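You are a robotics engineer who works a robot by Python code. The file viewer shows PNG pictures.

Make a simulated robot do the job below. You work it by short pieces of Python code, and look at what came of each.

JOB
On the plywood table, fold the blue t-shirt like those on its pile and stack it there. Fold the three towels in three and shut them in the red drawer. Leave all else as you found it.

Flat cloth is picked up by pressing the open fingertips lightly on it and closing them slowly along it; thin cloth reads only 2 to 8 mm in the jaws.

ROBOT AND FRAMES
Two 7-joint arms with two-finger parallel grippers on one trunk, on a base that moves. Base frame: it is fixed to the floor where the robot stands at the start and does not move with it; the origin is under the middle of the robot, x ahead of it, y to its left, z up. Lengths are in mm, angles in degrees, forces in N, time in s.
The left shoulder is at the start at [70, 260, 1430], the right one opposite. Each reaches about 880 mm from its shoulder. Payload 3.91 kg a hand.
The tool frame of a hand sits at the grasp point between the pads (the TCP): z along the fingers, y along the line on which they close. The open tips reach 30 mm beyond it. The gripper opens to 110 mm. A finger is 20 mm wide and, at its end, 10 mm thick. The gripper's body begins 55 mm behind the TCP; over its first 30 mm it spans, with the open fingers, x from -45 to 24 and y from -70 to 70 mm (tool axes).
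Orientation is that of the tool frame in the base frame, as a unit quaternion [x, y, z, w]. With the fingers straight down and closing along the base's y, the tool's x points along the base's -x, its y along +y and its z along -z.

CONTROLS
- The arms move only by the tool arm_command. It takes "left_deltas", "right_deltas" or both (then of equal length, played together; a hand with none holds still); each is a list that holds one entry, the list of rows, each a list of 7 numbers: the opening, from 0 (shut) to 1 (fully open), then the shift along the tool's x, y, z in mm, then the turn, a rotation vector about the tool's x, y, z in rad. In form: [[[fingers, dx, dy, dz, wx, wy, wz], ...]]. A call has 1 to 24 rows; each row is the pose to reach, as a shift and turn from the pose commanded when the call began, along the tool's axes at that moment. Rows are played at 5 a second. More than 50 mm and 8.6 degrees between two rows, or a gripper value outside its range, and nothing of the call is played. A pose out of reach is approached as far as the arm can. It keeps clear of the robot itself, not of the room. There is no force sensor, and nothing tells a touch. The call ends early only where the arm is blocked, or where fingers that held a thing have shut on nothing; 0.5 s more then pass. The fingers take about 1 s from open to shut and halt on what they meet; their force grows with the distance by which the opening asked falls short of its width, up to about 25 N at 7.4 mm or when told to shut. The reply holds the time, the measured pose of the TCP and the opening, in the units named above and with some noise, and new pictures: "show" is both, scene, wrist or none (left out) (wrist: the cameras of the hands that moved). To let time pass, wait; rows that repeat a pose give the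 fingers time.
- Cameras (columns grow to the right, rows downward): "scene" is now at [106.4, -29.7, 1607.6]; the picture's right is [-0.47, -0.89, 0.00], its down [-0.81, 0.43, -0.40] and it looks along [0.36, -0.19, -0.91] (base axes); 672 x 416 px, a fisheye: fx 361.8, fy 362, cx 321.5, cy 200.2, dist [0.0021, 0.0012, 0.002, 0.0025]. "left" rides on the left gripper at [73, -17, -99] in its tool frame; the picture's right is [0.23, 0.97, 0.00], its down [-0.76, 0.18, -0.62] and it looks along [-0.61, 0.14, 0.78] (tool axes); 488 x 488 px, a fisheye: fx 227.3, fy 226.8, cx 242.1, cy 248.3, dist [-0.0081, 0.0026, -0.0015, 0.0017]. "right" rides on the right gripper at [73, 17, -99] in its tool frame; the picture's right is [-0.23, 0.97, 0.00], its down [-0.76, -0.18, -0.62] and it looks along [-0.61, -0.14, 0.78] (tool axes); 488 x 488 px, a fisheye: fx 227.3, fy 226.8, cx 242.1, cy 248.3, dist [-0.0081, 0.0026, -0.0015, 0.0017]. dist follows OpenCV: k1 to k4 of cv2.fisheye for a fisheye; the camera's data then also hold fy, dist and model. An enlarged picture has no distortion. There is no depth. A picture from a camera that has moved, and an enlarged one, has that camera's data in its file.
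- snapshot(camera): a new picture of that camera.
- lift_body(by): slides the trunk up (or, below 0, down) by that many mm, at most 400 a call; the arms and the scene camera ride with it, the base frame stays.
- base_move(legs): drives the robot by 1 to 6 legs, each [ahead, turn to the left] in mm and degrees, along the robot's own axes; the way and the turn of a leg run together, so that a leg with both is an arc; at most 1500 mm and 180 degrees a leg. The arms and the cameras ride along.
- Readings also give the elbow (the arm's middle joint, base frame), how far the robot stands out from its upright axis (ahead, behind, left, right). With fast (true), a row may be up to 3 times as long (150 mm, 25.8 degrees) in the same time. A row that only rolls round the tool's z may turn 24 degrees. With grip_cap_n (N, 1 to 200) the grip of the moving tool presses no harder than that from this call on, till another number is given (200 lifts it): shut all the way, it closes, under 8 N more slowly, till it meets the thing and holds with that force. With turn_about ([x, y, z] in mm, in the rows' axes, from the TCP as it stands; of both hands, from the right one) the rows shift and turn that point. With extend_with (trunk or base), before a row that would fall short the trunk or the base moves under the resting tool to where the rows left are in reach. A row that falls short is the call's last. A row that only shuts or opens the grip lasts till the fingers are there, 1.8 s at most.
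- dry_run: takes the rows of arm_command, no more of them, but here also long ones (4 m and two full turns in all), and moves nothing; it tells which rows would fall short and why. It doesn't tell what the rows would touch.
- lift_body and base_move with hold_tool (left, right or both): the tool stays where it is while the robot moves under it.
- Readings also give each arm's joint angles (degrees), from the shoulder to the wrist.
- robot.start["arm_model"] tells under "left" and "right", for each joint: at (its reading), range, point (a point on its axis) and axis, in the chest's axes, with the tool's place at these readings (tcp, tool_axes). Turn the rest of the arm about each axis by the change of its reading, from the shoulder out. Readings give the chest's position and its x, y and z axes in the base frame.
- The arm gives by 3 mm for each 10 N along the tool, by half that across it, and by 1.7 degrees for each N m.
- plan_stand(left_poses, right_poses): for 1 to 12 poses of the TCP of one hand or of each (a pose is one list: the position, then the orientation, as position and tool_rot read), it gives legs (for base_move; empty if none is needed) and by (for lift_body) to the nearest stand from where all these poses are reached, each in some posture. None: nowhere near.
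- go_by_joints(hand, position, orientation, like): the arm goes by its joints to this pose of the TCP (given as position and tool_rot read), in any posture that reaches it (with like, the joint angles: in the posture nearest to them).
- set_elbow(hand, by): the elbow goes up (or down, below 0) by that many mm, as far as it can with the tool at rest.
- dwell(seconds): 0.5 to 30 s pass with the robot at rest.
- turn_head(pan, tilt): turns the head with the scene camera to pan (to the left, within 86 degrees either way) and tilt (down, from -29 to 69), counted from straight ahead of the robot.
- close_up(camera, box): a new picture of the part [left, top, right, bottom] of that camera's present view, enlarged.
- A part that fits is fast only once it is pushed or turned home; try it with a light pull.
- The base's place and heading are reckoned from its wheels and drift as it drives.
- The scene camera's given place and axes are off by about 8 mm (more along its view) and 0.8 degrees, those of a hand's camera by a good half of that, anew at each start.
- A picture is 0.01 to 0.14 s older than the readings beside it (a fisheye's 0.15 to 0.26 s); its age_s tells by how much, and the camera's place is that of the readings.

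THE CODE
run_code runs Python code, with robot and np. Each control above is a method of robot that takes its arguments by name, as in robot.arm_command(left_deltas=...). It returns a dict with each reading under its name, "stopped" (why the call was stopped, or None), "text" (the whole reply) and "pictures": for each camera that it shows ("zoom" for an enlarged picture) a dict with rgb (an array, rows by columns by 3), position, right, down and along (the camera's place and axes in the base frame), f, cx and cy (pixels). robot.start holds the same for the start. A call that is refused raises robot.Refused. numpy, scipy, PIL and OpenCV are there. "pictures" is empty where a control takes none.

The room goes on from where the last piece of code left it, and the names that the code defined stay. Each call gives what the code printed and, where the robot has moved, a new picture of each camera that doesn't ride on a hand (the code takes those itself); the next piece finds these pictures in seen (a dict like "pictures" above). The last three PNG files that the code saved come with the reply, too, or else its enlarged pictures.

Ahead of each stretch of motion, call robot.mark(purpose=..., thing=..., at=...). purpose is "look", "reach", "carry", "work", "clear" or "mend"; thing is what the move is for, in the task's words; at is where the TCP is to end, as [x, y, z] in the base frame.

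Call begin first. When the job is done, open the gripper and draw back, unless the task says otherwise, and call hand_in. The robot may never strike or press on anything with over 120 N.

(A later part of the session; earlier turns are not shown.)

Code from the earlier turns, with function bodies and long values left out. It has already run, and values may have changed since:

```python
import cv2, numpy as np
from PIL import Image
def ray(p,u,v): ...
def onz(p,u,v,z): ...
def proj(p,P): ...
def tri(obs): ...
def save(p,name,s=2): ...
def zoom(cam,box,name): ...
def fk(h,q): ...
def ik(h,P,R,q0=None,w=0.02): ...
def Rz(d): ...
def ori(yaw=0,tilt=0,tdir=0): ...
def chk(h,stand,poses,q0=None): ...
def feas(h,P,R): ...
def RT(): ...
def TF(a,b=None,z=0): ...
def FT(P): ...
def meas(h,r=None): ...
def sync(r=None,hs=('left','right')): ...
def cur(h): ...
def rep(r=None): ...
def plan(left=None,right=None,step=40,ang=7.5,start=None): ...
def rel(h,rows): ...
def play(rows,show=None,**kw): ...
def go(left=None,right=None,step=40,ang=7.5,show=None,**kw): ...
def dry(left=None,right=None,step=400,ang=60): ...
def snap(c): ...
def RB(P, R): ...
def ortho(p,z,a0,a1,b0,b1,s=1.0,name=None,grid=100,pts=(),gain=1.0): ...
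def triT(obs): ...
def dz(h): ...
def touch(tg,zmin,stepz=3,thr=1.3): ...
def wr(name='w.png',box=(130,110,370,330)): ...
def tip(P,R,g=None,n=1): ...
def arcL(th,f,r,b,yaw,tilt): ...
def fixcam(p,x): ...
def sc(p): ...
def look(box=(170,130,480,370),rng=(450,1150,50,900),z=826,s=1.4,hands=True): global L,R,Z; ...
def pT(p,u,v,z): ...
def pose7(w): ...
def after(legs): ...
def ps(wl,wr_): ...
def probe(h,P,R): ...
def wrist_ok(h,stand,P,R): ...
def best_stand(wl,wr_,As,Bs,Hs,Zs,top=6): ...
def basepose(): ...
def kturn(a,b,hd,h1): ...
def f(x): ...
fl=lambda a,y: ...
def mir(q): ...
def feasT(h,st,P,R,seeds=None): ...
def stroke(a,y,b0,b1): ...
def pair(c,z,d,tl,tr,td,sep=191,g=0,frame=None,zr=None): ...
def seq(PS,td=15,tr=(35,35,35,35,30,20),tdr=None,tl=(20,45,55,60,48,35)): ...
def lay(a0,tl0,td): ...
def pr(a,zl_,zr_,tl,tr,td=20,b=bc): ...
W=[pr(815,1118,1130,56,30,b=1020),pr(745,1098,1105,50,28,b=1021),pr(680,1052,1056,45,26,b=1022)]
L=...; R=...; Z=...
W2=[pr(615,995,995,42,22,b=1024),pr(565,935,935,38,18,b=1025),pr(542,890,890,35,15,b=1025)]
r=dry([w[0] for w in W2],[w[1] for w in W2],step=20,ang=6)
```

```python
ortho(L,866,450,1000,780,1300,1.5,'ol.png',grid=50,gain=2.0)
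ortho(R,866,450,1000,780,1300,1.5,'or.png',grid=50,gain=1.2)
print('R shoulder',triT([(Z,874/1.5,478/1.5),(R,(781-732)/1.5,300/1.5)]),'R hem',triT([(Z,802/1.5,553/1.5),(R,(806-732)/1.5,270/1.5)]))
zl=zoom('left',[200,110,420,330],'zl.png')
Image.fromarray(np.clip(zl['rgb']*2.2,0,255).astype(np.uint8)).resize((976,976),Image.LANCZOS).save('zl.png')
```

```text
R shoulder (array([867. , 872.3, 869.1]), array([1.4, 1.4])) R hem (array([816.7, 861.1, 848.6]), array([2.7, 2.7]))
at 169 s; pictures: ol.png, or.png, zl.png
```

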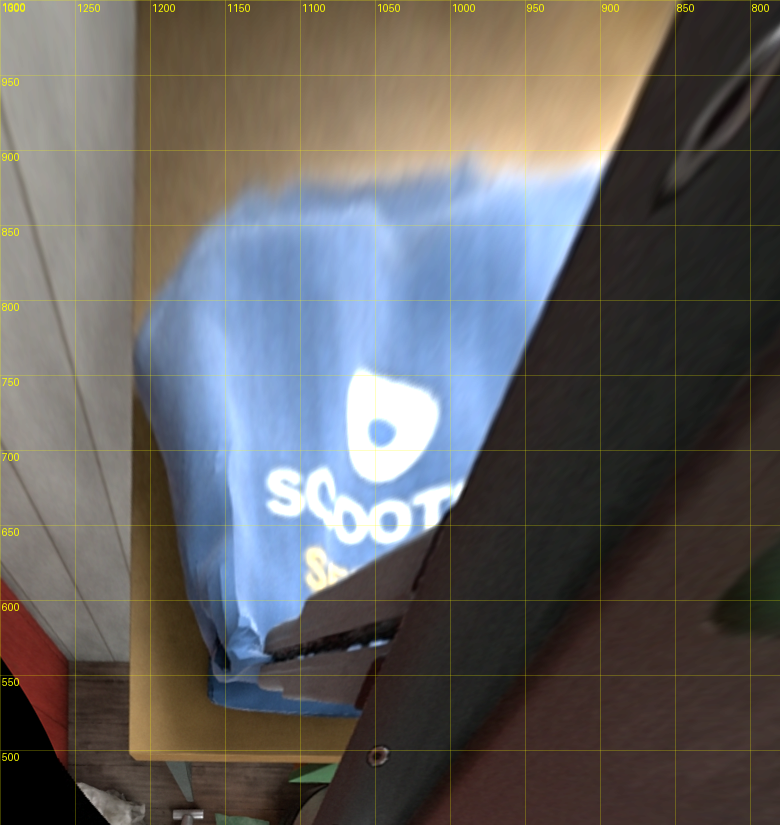

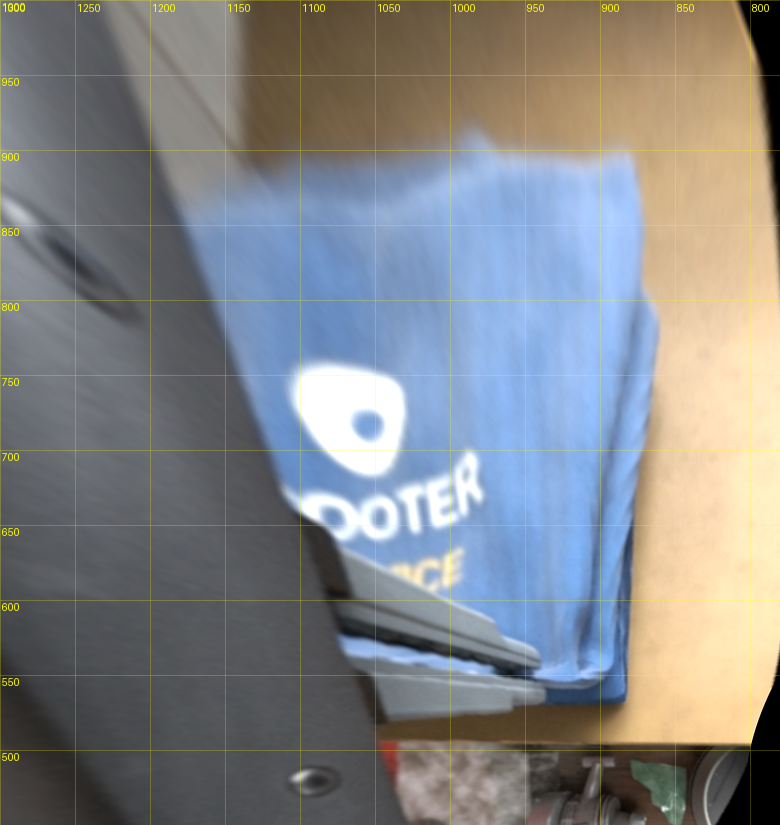

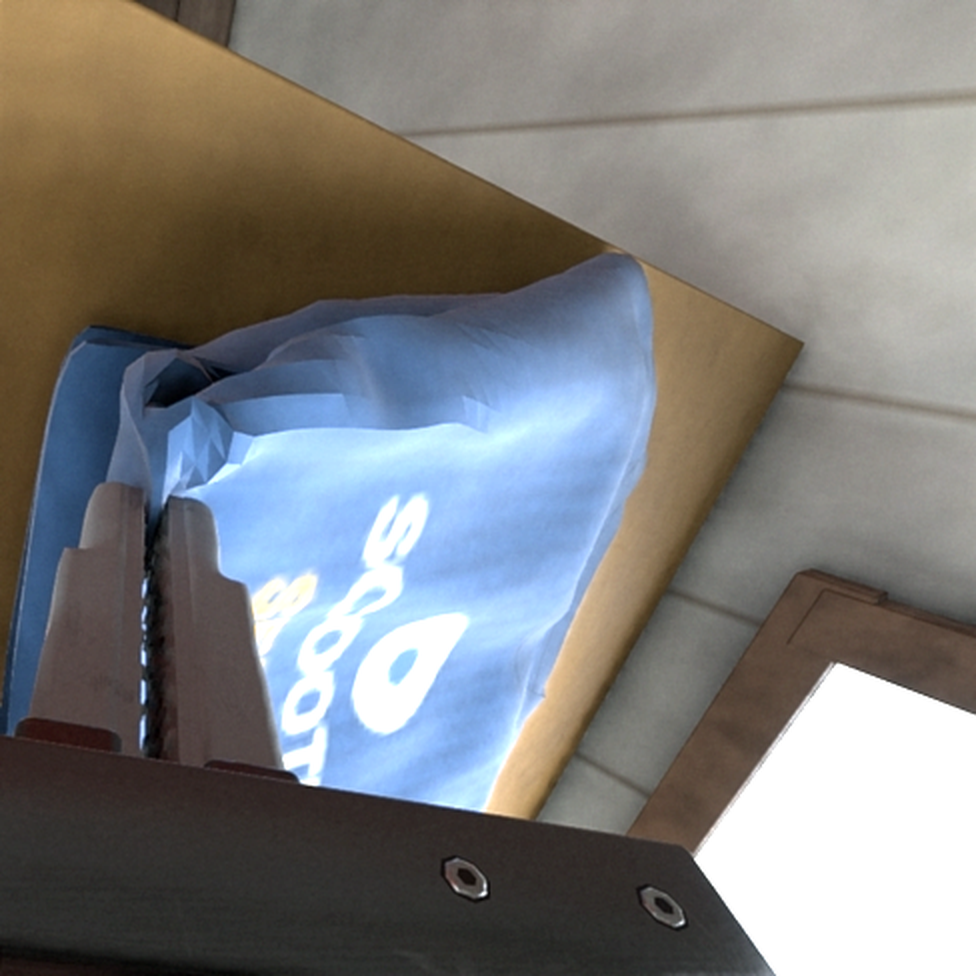

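```python
g=0.25
W=[pair((537,1025),880,90,35,15,20,sep=190),pair((528,1025),880,90,30,12,20,sep=190,g=g),pair((485,1022),884,90,28,10,20,sep=190,g=g)]
wl=[w[0] for w in W]; wr_=[w[1] for w in W]
wl[1]=wl[1][:3]+(3,); wr_[1]=wr_[1][:3]+(3,)
wl.append(tip((400,1040,930),ori(-80,30,35),g)); wr_.append(tip((620,760,960),ori(110,15,60),g))
r=dry(wl,wr_,step=35,ang=7)
```

```text
right hand would fall short: row 13 (row 13: joint 5, 7 at its end (1 is at the shoulder); short by 34.0 mm and 3.0 degrees; the last pose is in reach with the trunk moved by 50.0 mm; with extend_with the robot looks for a place from which the rows are in reach)
at 169 s; pictures: scene
```

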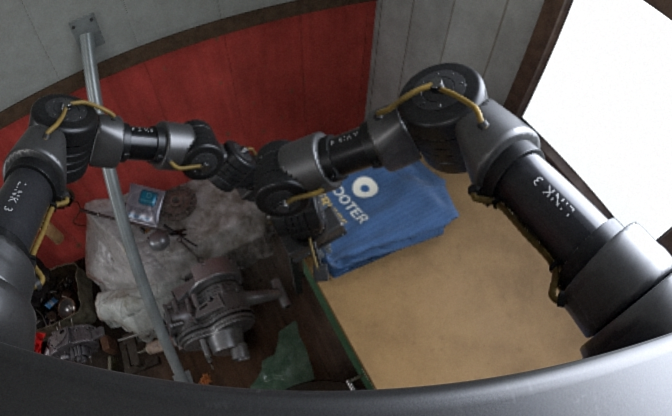

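```python
for cand in [[tip((530,850,935),ori(110,8,40),g),tip((740,650,950),ori(150,10,60),g)]]:
    wl2=wl[:3]+[tip((440,1080,905),ori(-85,28,25),g),tip((390,1040,930),ori(-80,28,35),g)]; wr2=wr_[:3]+cand
    r=dry(wl2,wr2,step=35,ang=7)
    if 'every row' in r['text']:
        robot.mark(purpose='clear',thing='blue t-shirt',at=TF(380,1030,955).tolist())
        go(wl2,wr2,step=35,ang=7)
        look(box=(260,120,480,320),rng=(450,1000,780,1300),z=868,s=1.7); break
```

```text
every row is in reach
left T [ 378.4 1032.3  956.9] dev [-0.1  0.4  0.4] angdev 0.3 w 27.8 q [83, 38, -122, 116, -34, -39, 9]
right T [737.6 645.6 978.9] dev [ 0.2  0.1 -0.6] angdev 0.3 w 27.6 q [94, 36, -146, 143, -49, -47, 94]
t 173.2 base T [332.9 514.5] hd 63.3 chest z 1372.9 stopped None
at 173 s; pictures: scene, z.png, o.png, w.png
```

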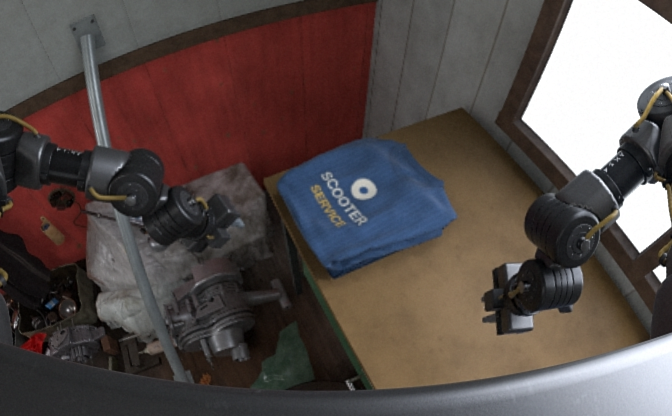

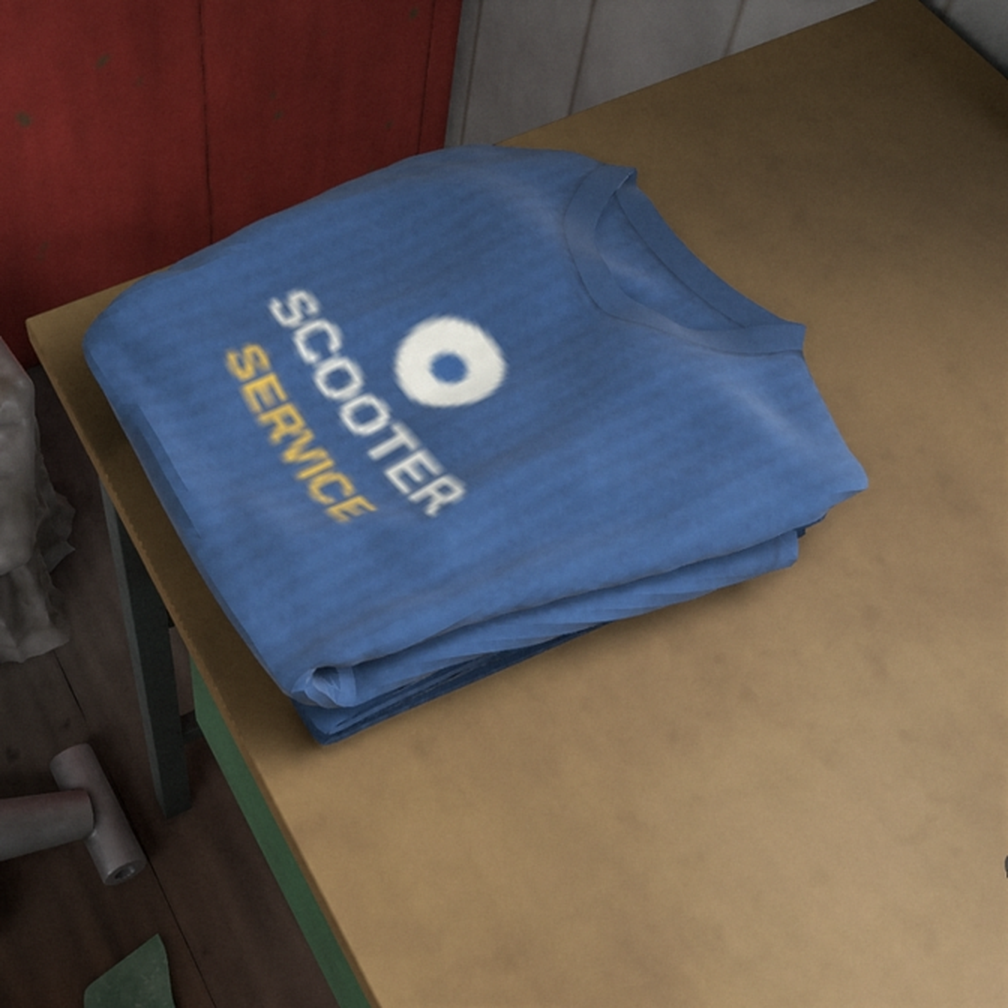

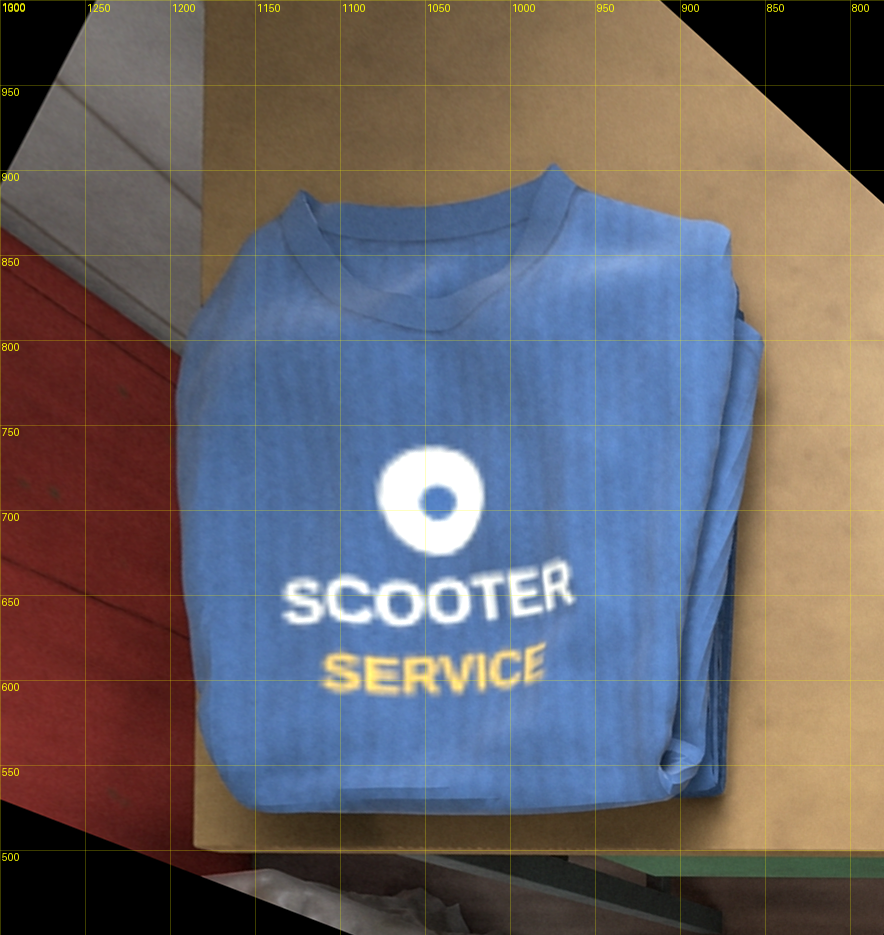

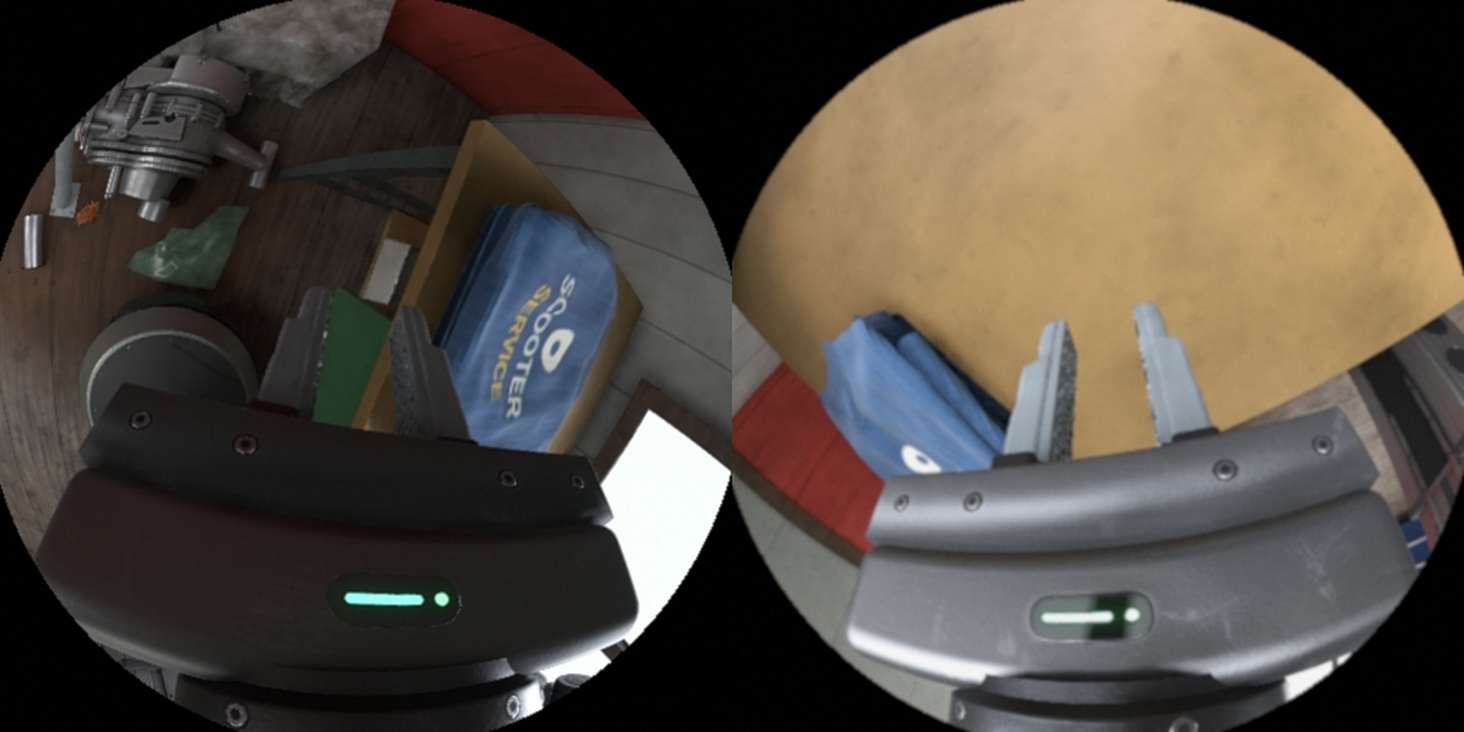

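```python
a0,b0,h0=basepose()
lg=[[0,float(-2-h0)],[104,0],[0,41]]; print(after(lg))
robot.mark(purpose='mend',thing='blue t-shirt',at=TF(780,1225,880).tolist())
r=robot.base_move(legs=lg); sync(r); rep()
look(box=(130,90,370,300),rng=(450,1000,780,1300),z=878,s=1.7)
```

```text
(array([436.8, 510.9]), np.float64(39.0))
left T [700.8 957.9 957.5] dev [0. 0. 0.] angdev 0.0 w 27.8 q [83, 38, -122, 116, -34, -39, 9]
right T [859.8 454.7 979.7] dev [0. 0. 0.] angdev 0.0 w 27.6 q [94, 36, -146, 143, -49, -47, 94]
t 179.6 base T [436.5 506.8] hd 37.4 chest z 1372.9 stopped None
at 180 s; pictures: scene, z.png, o.png, w.png
```

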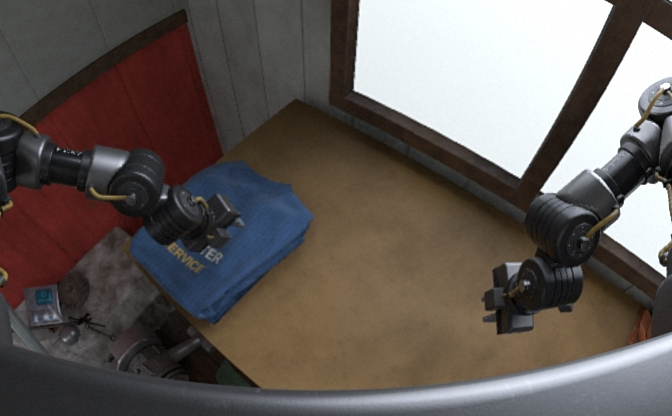

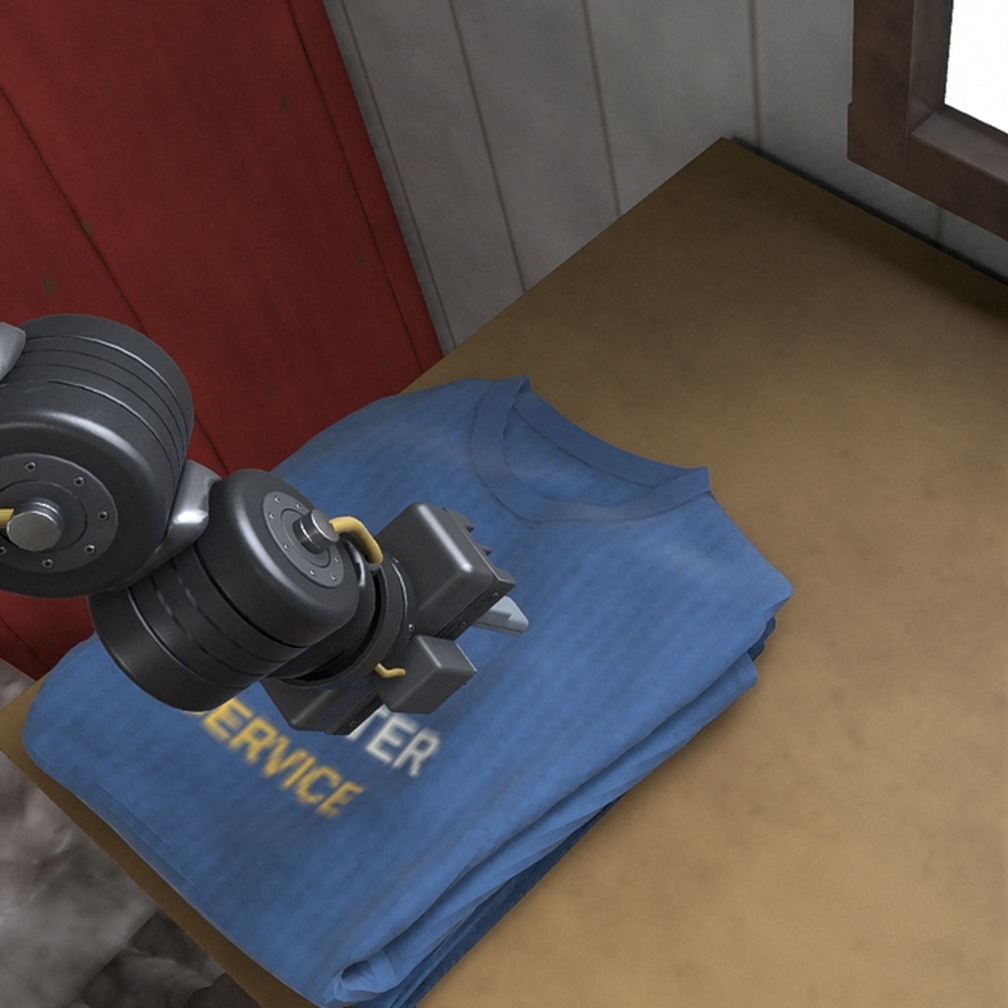

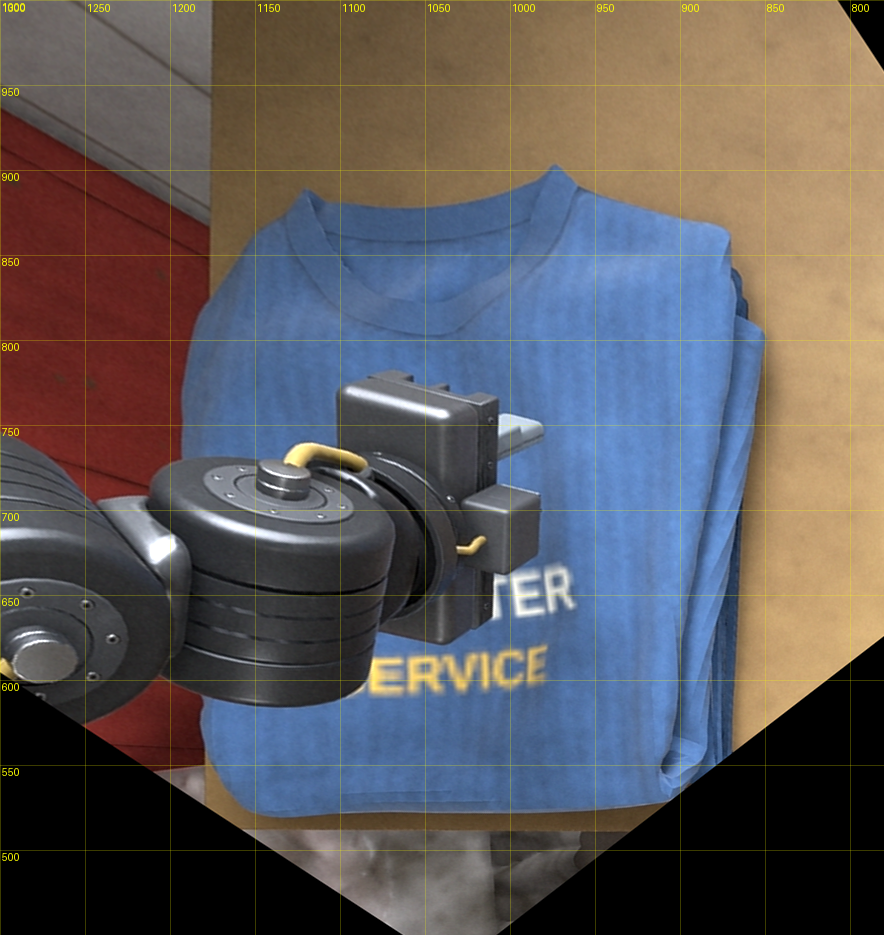

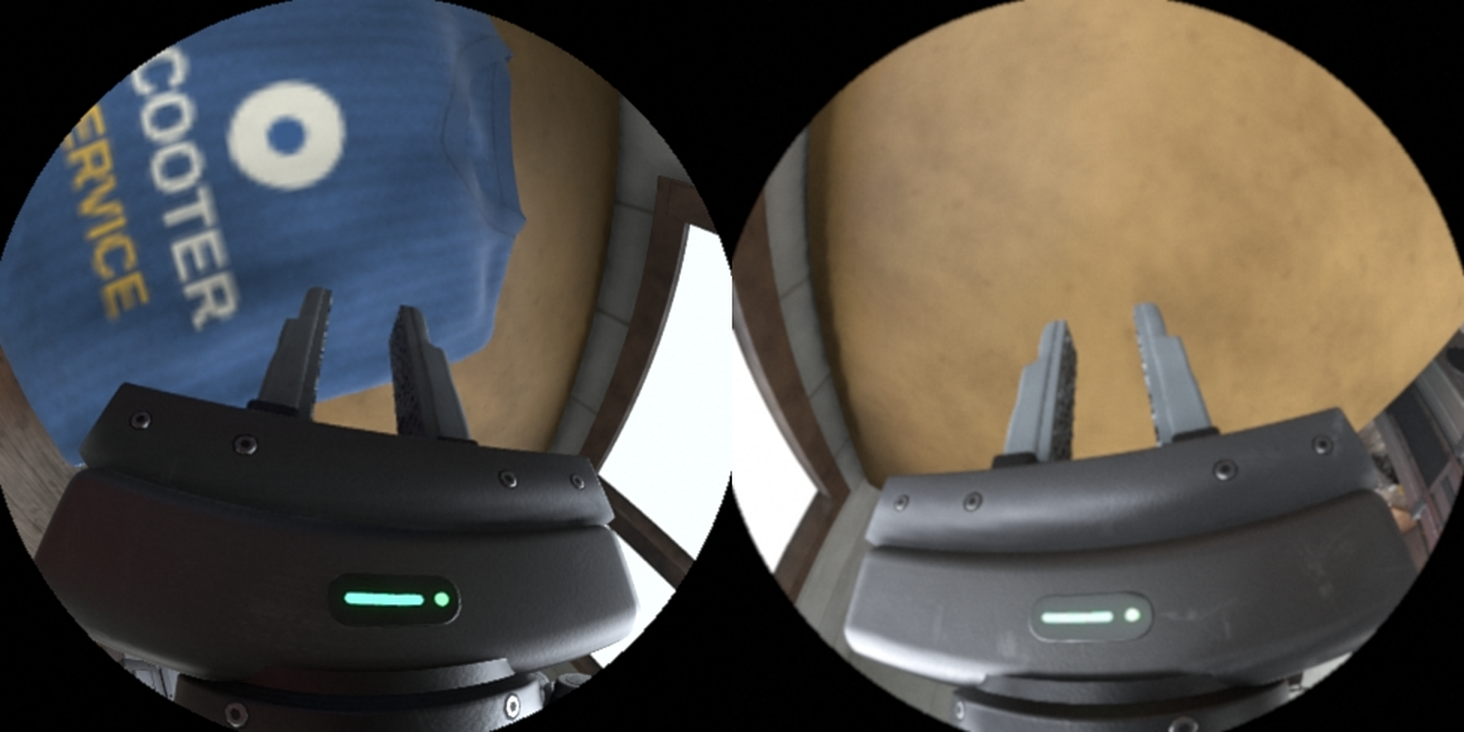

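```python
print('logo',triT([(L,288/1.5,135/1.5),(Z,0,0)]) if 0 else '')
g=80/110
wl=[((760,1130,1020),ori(-95,8,0),g),((765,1240,1055),ori(-90),g)]
wr_=[((850,660,1030),ori(110,5,40),g),((795,825,1055),ori(90),g)]
r=dry(wl,wr_,step=40,ang=7)
```

```text
logo 
left hand would fall short: row 11 (row 11: joint 3 at its end (1 is at the shoulder); short by 5.0 mm and 0.0 degrees; another posture of the arm reaches the last pose; with extend_with the robot looks for a place from which the rows are in reach)
at 180 s; pictures: scene
```

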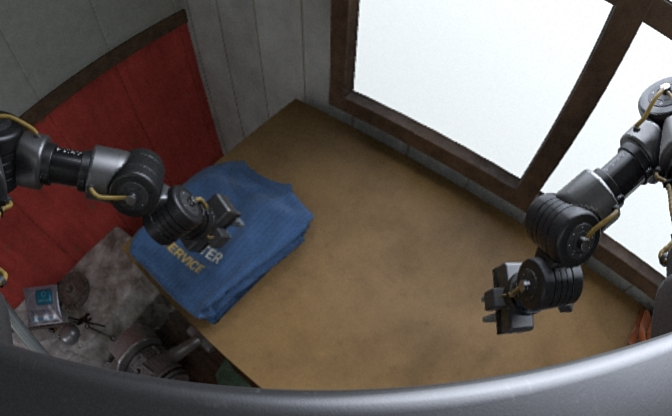

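```python
OL=ori(-90,9,30)
wl=[((755,1130,1020),ori(-95,12,0),g),((760,1236,1055),OL,g)]
r=dry(wl,wr_,step=40,ang=7)
if 'every row' in r['text']:
    go(wl,wr_,step=40,ang=7)
    r=robot.lift_body(by=-125); sync(r); rep()
    L=snap('left'); R=snap('right')
    Image.fromarray(np.clip(np.hstack([L['rgb']*1.6,R['rgb']*1.2]),0,255).astype(np.uint8)).resize((1464,732),Image.LANCZOS).save('w.png')
    ortho(L,850,500,950,1000,1300,2,'ol.png',grid=50,gain=1.8); ortho(R,860,500,950,750,1050,2,'or.png',grid=50,gain=1.2)
```

```text
every row is in reach
left T [ 760.8 1235.8 1055.2] dev [ 0.8 -0.2  0.2] angdev 0.2 w 79.7 q [95, 25, -128, 49, -56, 23, -5]
right T [ 795.9  824.5 1054.1] dev [ 0.9 -0.5 -0.9] angdev 0.3 w 79.9 q [97, -7, -112, 88, -68, 7, 132]
t 183.1 base T [436.5 506.8] hd 37.4 chest z 1372.3 stopped None
left T [ 759.7 1236.2  930.7] dev [0. 0. 0.] angdev 0.0 w 79.7 q [94, 25, -125, 48, -57, 21, -7]
right T [794.8 824.8 929.9] dev [0. 0. 0.] angdev 0.0 w 79.9 q [97, -7, -112, 88, -67, 8, 132]
t 185.3 base T [436.5 506.8] hd 37.4 chest z 1248.5 stopped None
at 185 s; pictures: scene, w.png, ol.png, or.png
```

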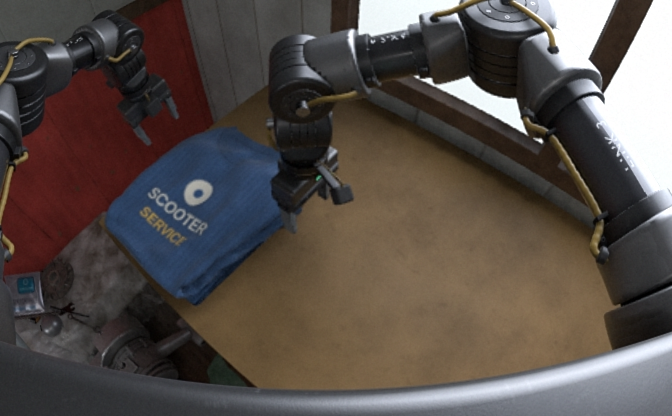

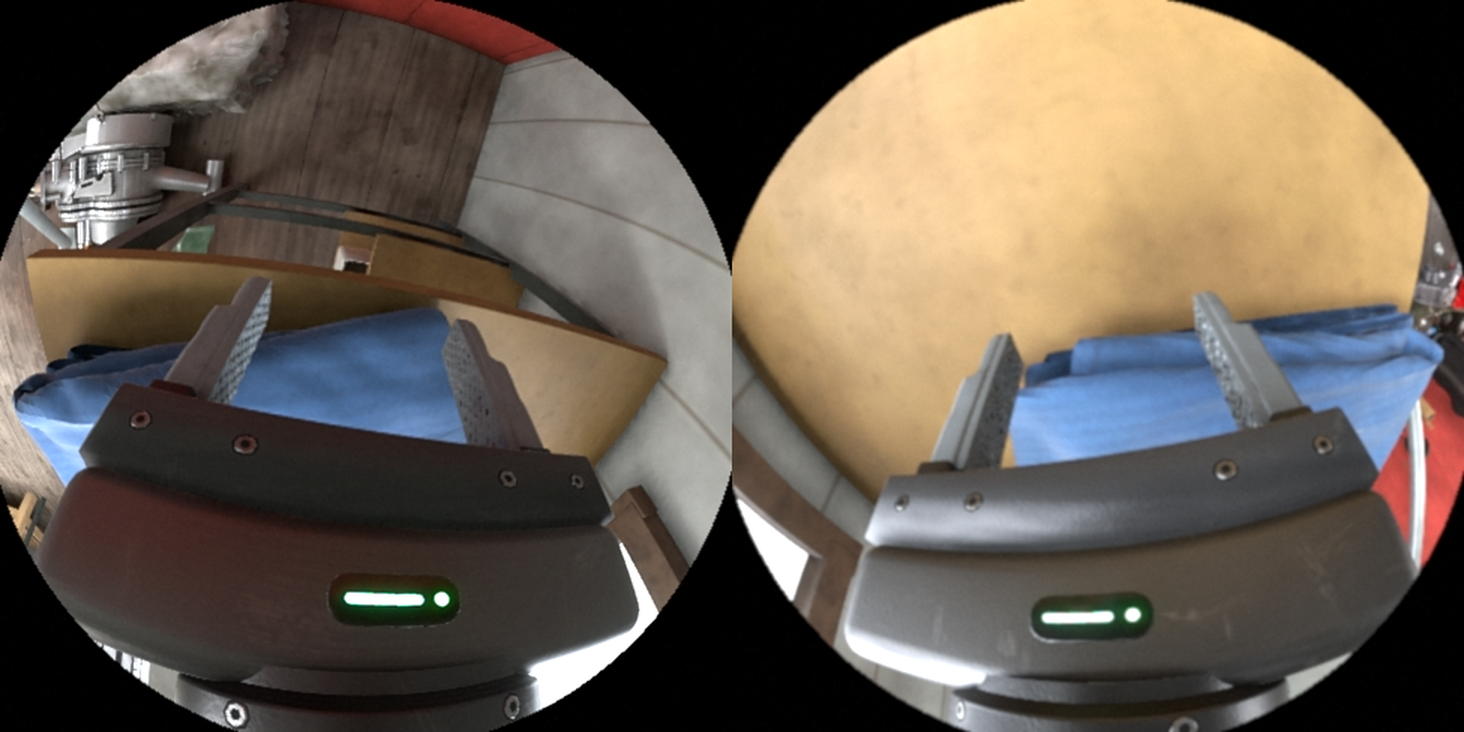

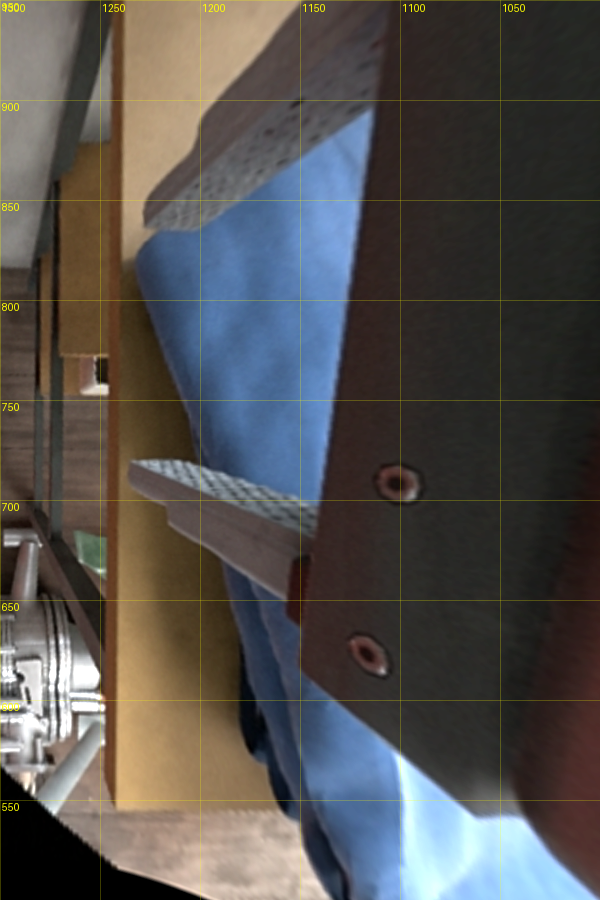

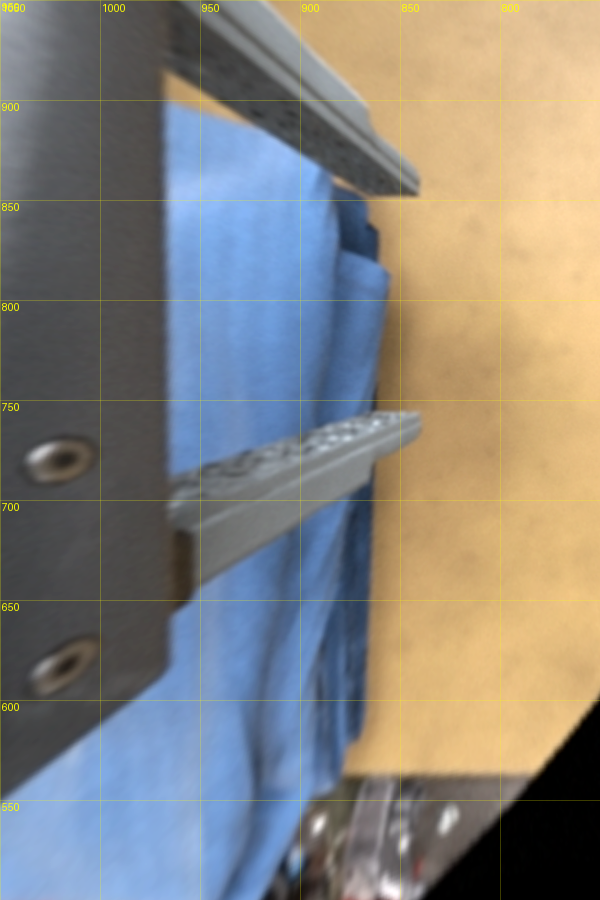

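```python
for z in (0,150,300): print('box',z,pT(L,338/1.5,236/1.5,z),pT(L,335/1.5,262/1.5,z))
g=58/110
OL=ori(-90,6,10)
wl=[tip((778,1246,835),OL,g),tip((778,1183,833),OL,g,6)]
wr_=[tip((797,835,843),ori(90),g),tip((797,872,843),ori(90),g,6)]
r=dry(wl,wr_,step=22,ang=5)
if 'every row' in r['text']:
    go(wl,wr_,step=22,ang=5)
    L=snap('left'); R=snap('right')
    Image.fromarray(np.clip(np.hstack([L['rgb']*1.6,R['rgb']*1.2]),0,255).astype(np.uint8)).resize((1464,732),Image.LANCZOS).save('w.png')
    Z=sc(zoom('scene',[90,90,330,320],'z.png'))
```

```text
box 0 [ 863.2 1091.5    0. ] [ 870.8 1006.7    0. ]
box 150 [ 843.5 1122.   150. ] [ 850.  1049.6  150. ]
box 300 [ 823.9 1152.6  300. ] [ 829.2 1092.5  300. ]
every row is in reach
left T [ 775.  1184.5  862.4] dev [ 0.1  2.  -0.4] angdev 0.5 w 57.6 q [87, 22, -122, 48, -56, 19, -3]
right T [796.9 870.8 872. ] dev [-0.1 -1.2 -1. ] angdev 0.3 w 58.1 q [90, -15, -117, 68, -64, 10, 123]
t 187.8 base T [436.5 506.8] hd 37.4 chest z 1247.9 stopped None
at 188 s; pictures: scene, w.png, z.png
```

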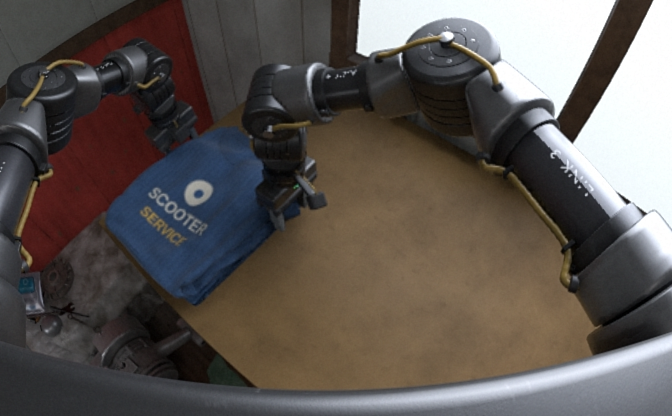

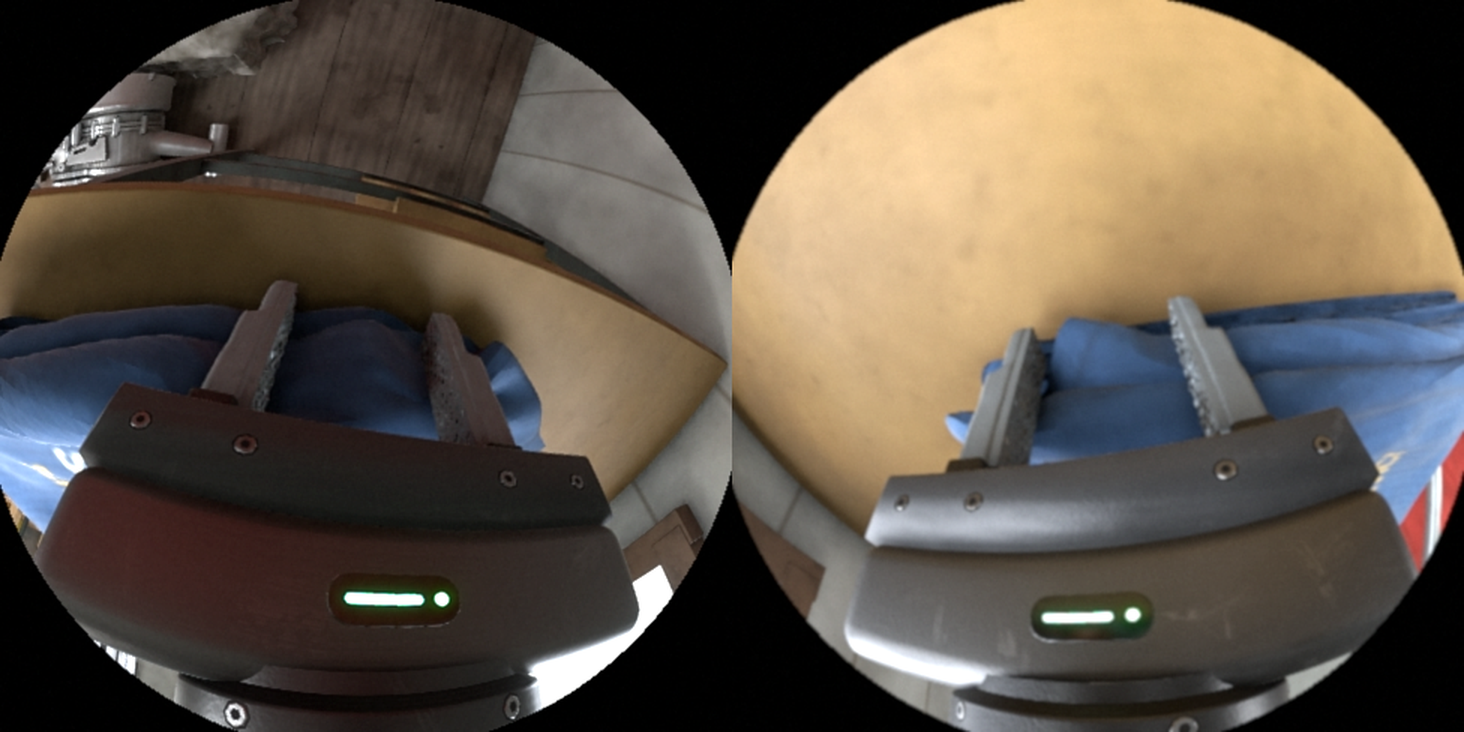

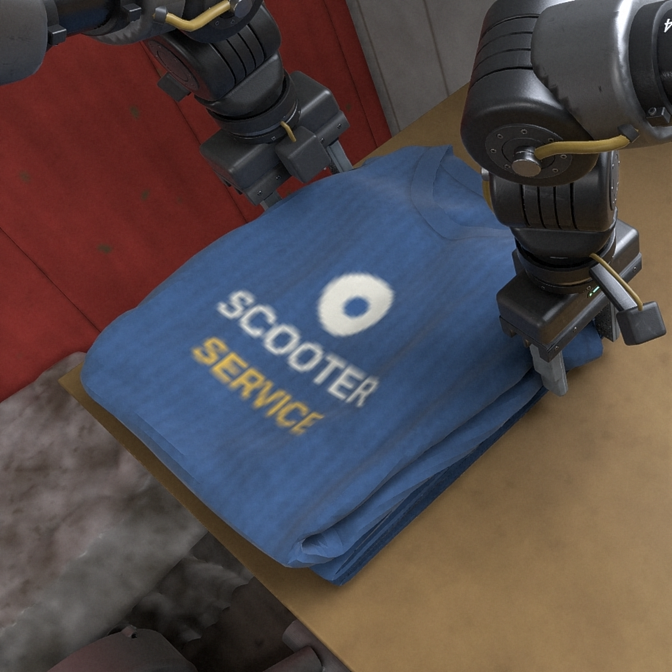

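```python
wl=[tip((778,1189,845),OL,g),tip((778,1183,864),OL,g),tip((778,1152,865),OL,g,4)]
wr_=[tip((790,871,850),ori(90),g),tip((782,872,858),ori(90),g),tip((782,893,858),ori(90),g,4)]
go(wl,wr_,step=15,ang=5)
wr('w1.png',box=(60,100,430,400))
go([tip((778,1225,866),OL,g)],[tip((782,835,860),ori(90),g)],step=18)
L=snap('left'); R=snap('right')
Image.fromarray(np.clip(np.hstack([L['rgb']*1.6,R['rgb']*1.2]),0,255).astype(np.uint8)).resize((1464,732),Image.LANCZOS).save('w.png')
Z=sc(zoom('scene',[90,90,330,320],'z.png'))
```

```text
left T [ 774.8 1151.4  897. ] dev [-0.1 -0.1  2.2] angdev 0.3 w 57.6 q [92, 25, -118, 61, -60, 13, 2]
right T [781.9 889.5 887.8] dev [-0.1 -3.5 -0.2] angdev 0.9 w 57.8 q [91, -20, -117, 62, -66, 13, 121]
t 189.6 base T [436.5 506.8] hd 37.4 chest z 1247.9 stopped None
left T [ 776.6 1223.1  895.4] dev [ 1.7 -1.4 -0.4] angdev 0.2 w 57.6 q [88, 17, -129, 32, -58, 32, -11]
right T [782.4 834.  888.7] dev [ 0.4 -1.  -1.3] angdev 0.3 w 58.1 q [92, -10, -114, 82, -66, 5, 130]
t 192.0 base T [436.5 506.8] hd 37.4 chest z 1250.1 stopped None
at 192 s; pictures: scene, w1.png, w.png, z.png
```

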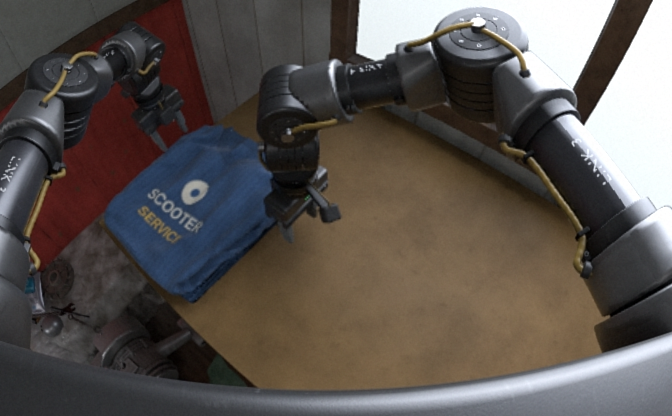

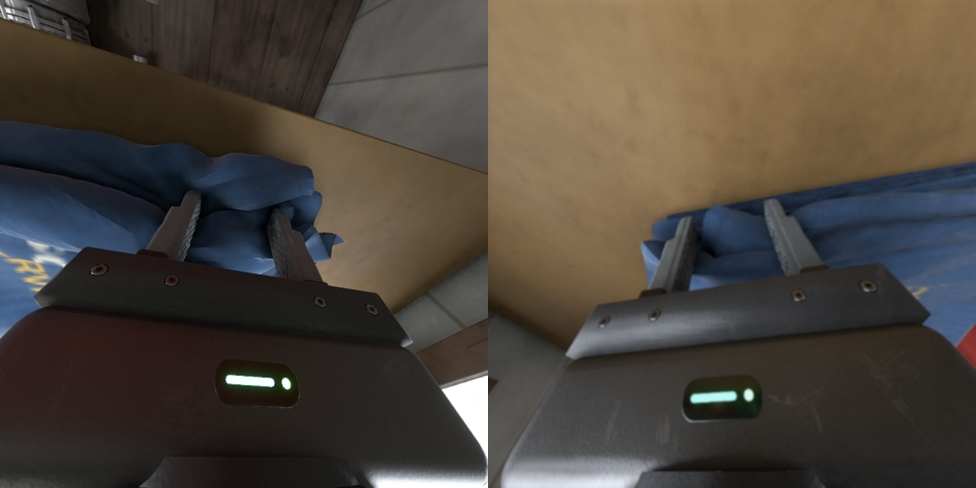

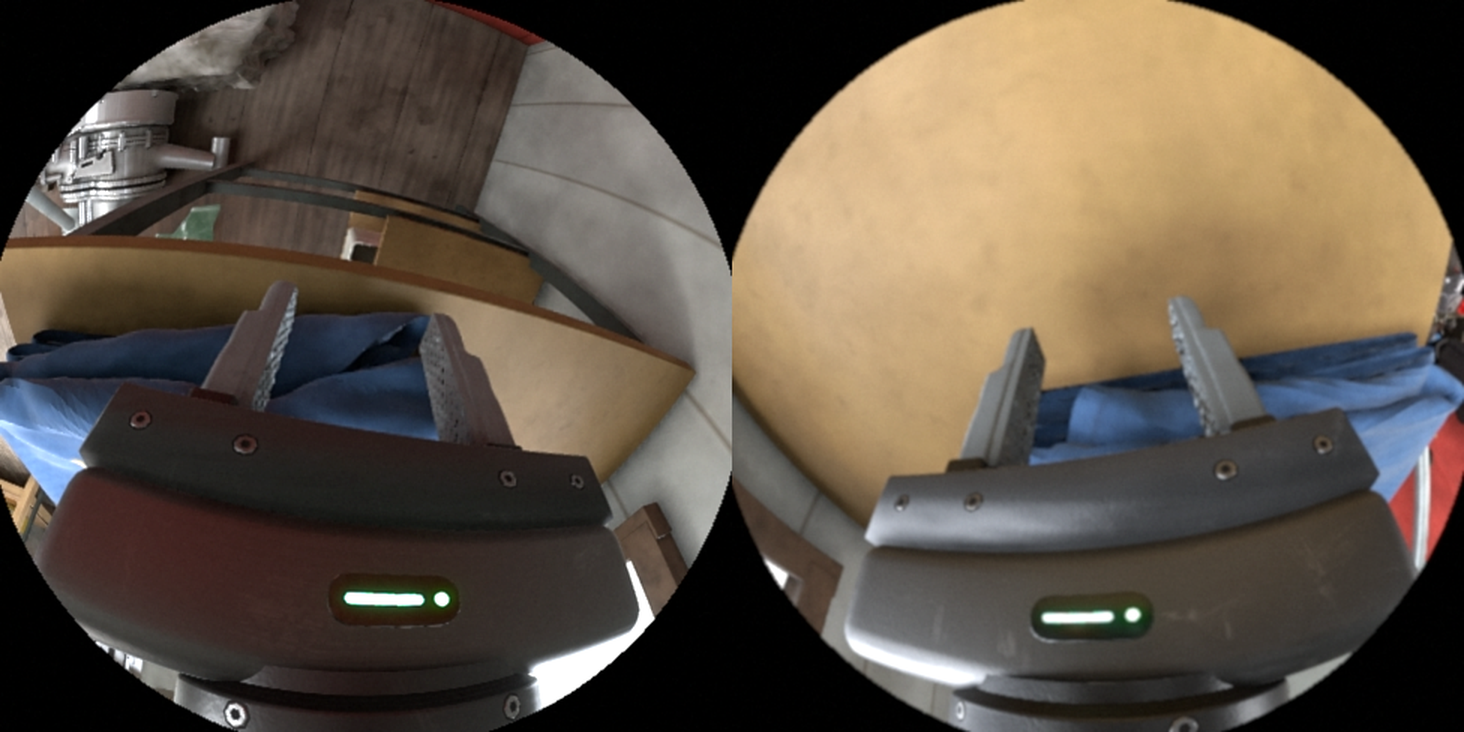

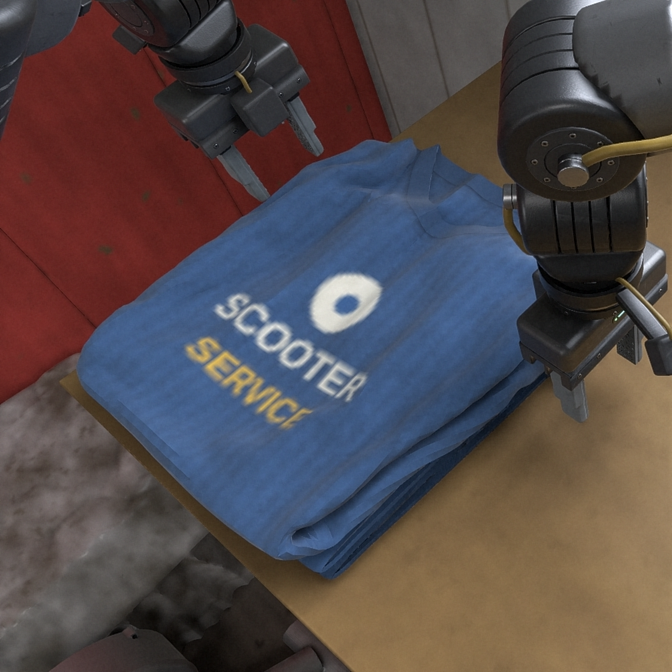

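```python
ortho(L,845,500,950,1000,1300,2,'ol.png',grid=50,gain=1.8); ortho(R,862,500,950,750,1050,2,'or.png',grid=50,gain=1.2)
ortho(Z,888,450,1000,780,1300,1.7,'o.png',grid=50,gain=1.3)
print(FT(L['position']),FT(R['position']))
```

```text
[ 748.4 1295.2  992.7] [766.  760.4 987.5]
at 192 s; pictures: ol.png, or.png, o.png
```

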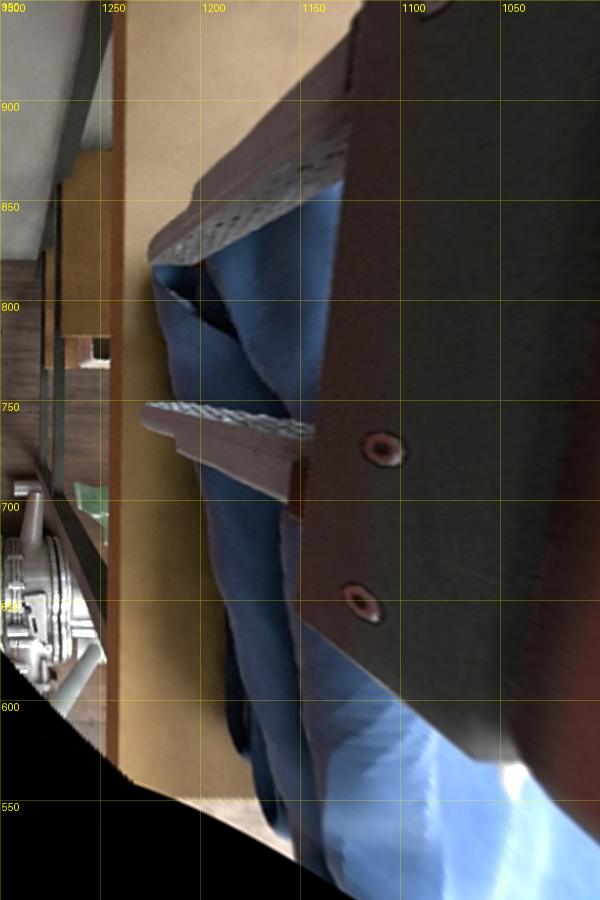

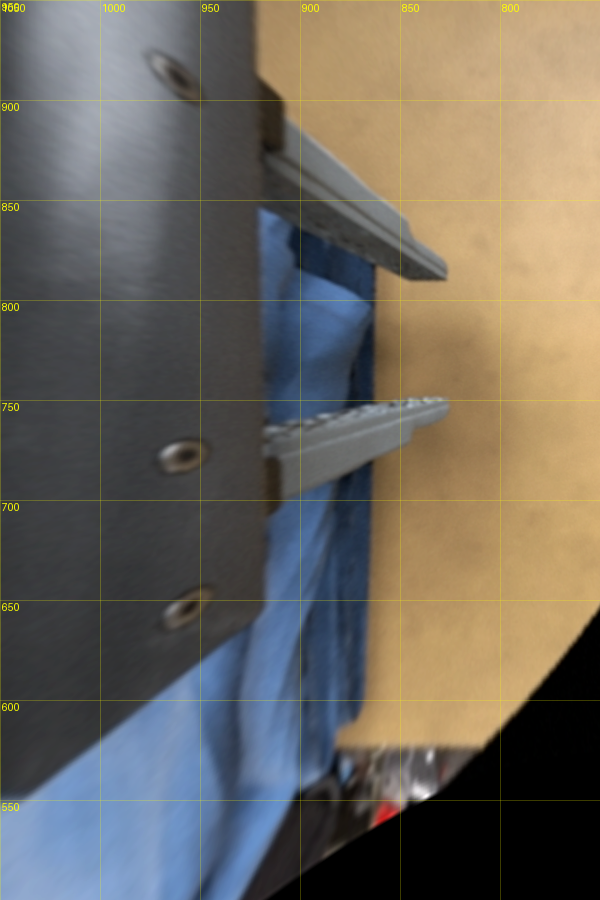

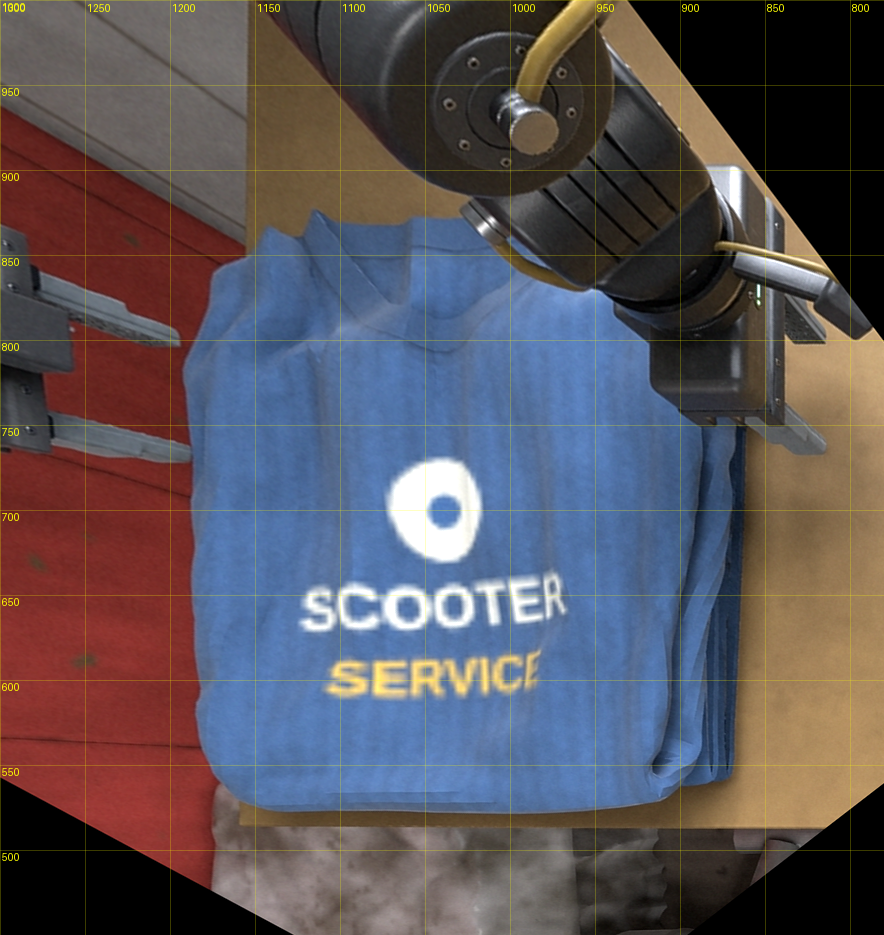

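```python
g=32/110
wl=[tip((790,1222,915),OL,g),tip((838,1138,925),ori(-90),g)]
wr_=[tip((795,840,915),ori(90),g),tip((842,935,925),ori(90),g)]
r=dry(wl+[tip((838,1138,865),ori(-90),g)],wr_+[tip((842,935,865),ori(90),g)],step=30,ang=6)
```

```text
right hand would fall short: row 6, 7, 8 (row 6: joint 2 at its end (1 is at the shoulder); short by 8.0 mm and 0.0 degrees; no clear posture reaches the last pose from here; it does with the base 100.0 mm ahead and 0.0 to the left; it does with the tool turned by [13.0, 7.0, 0.0] degrees about the base axes; with extend_with the robot looks for a place from which the rows are in reach)
at 192 s; pictures: scene
```

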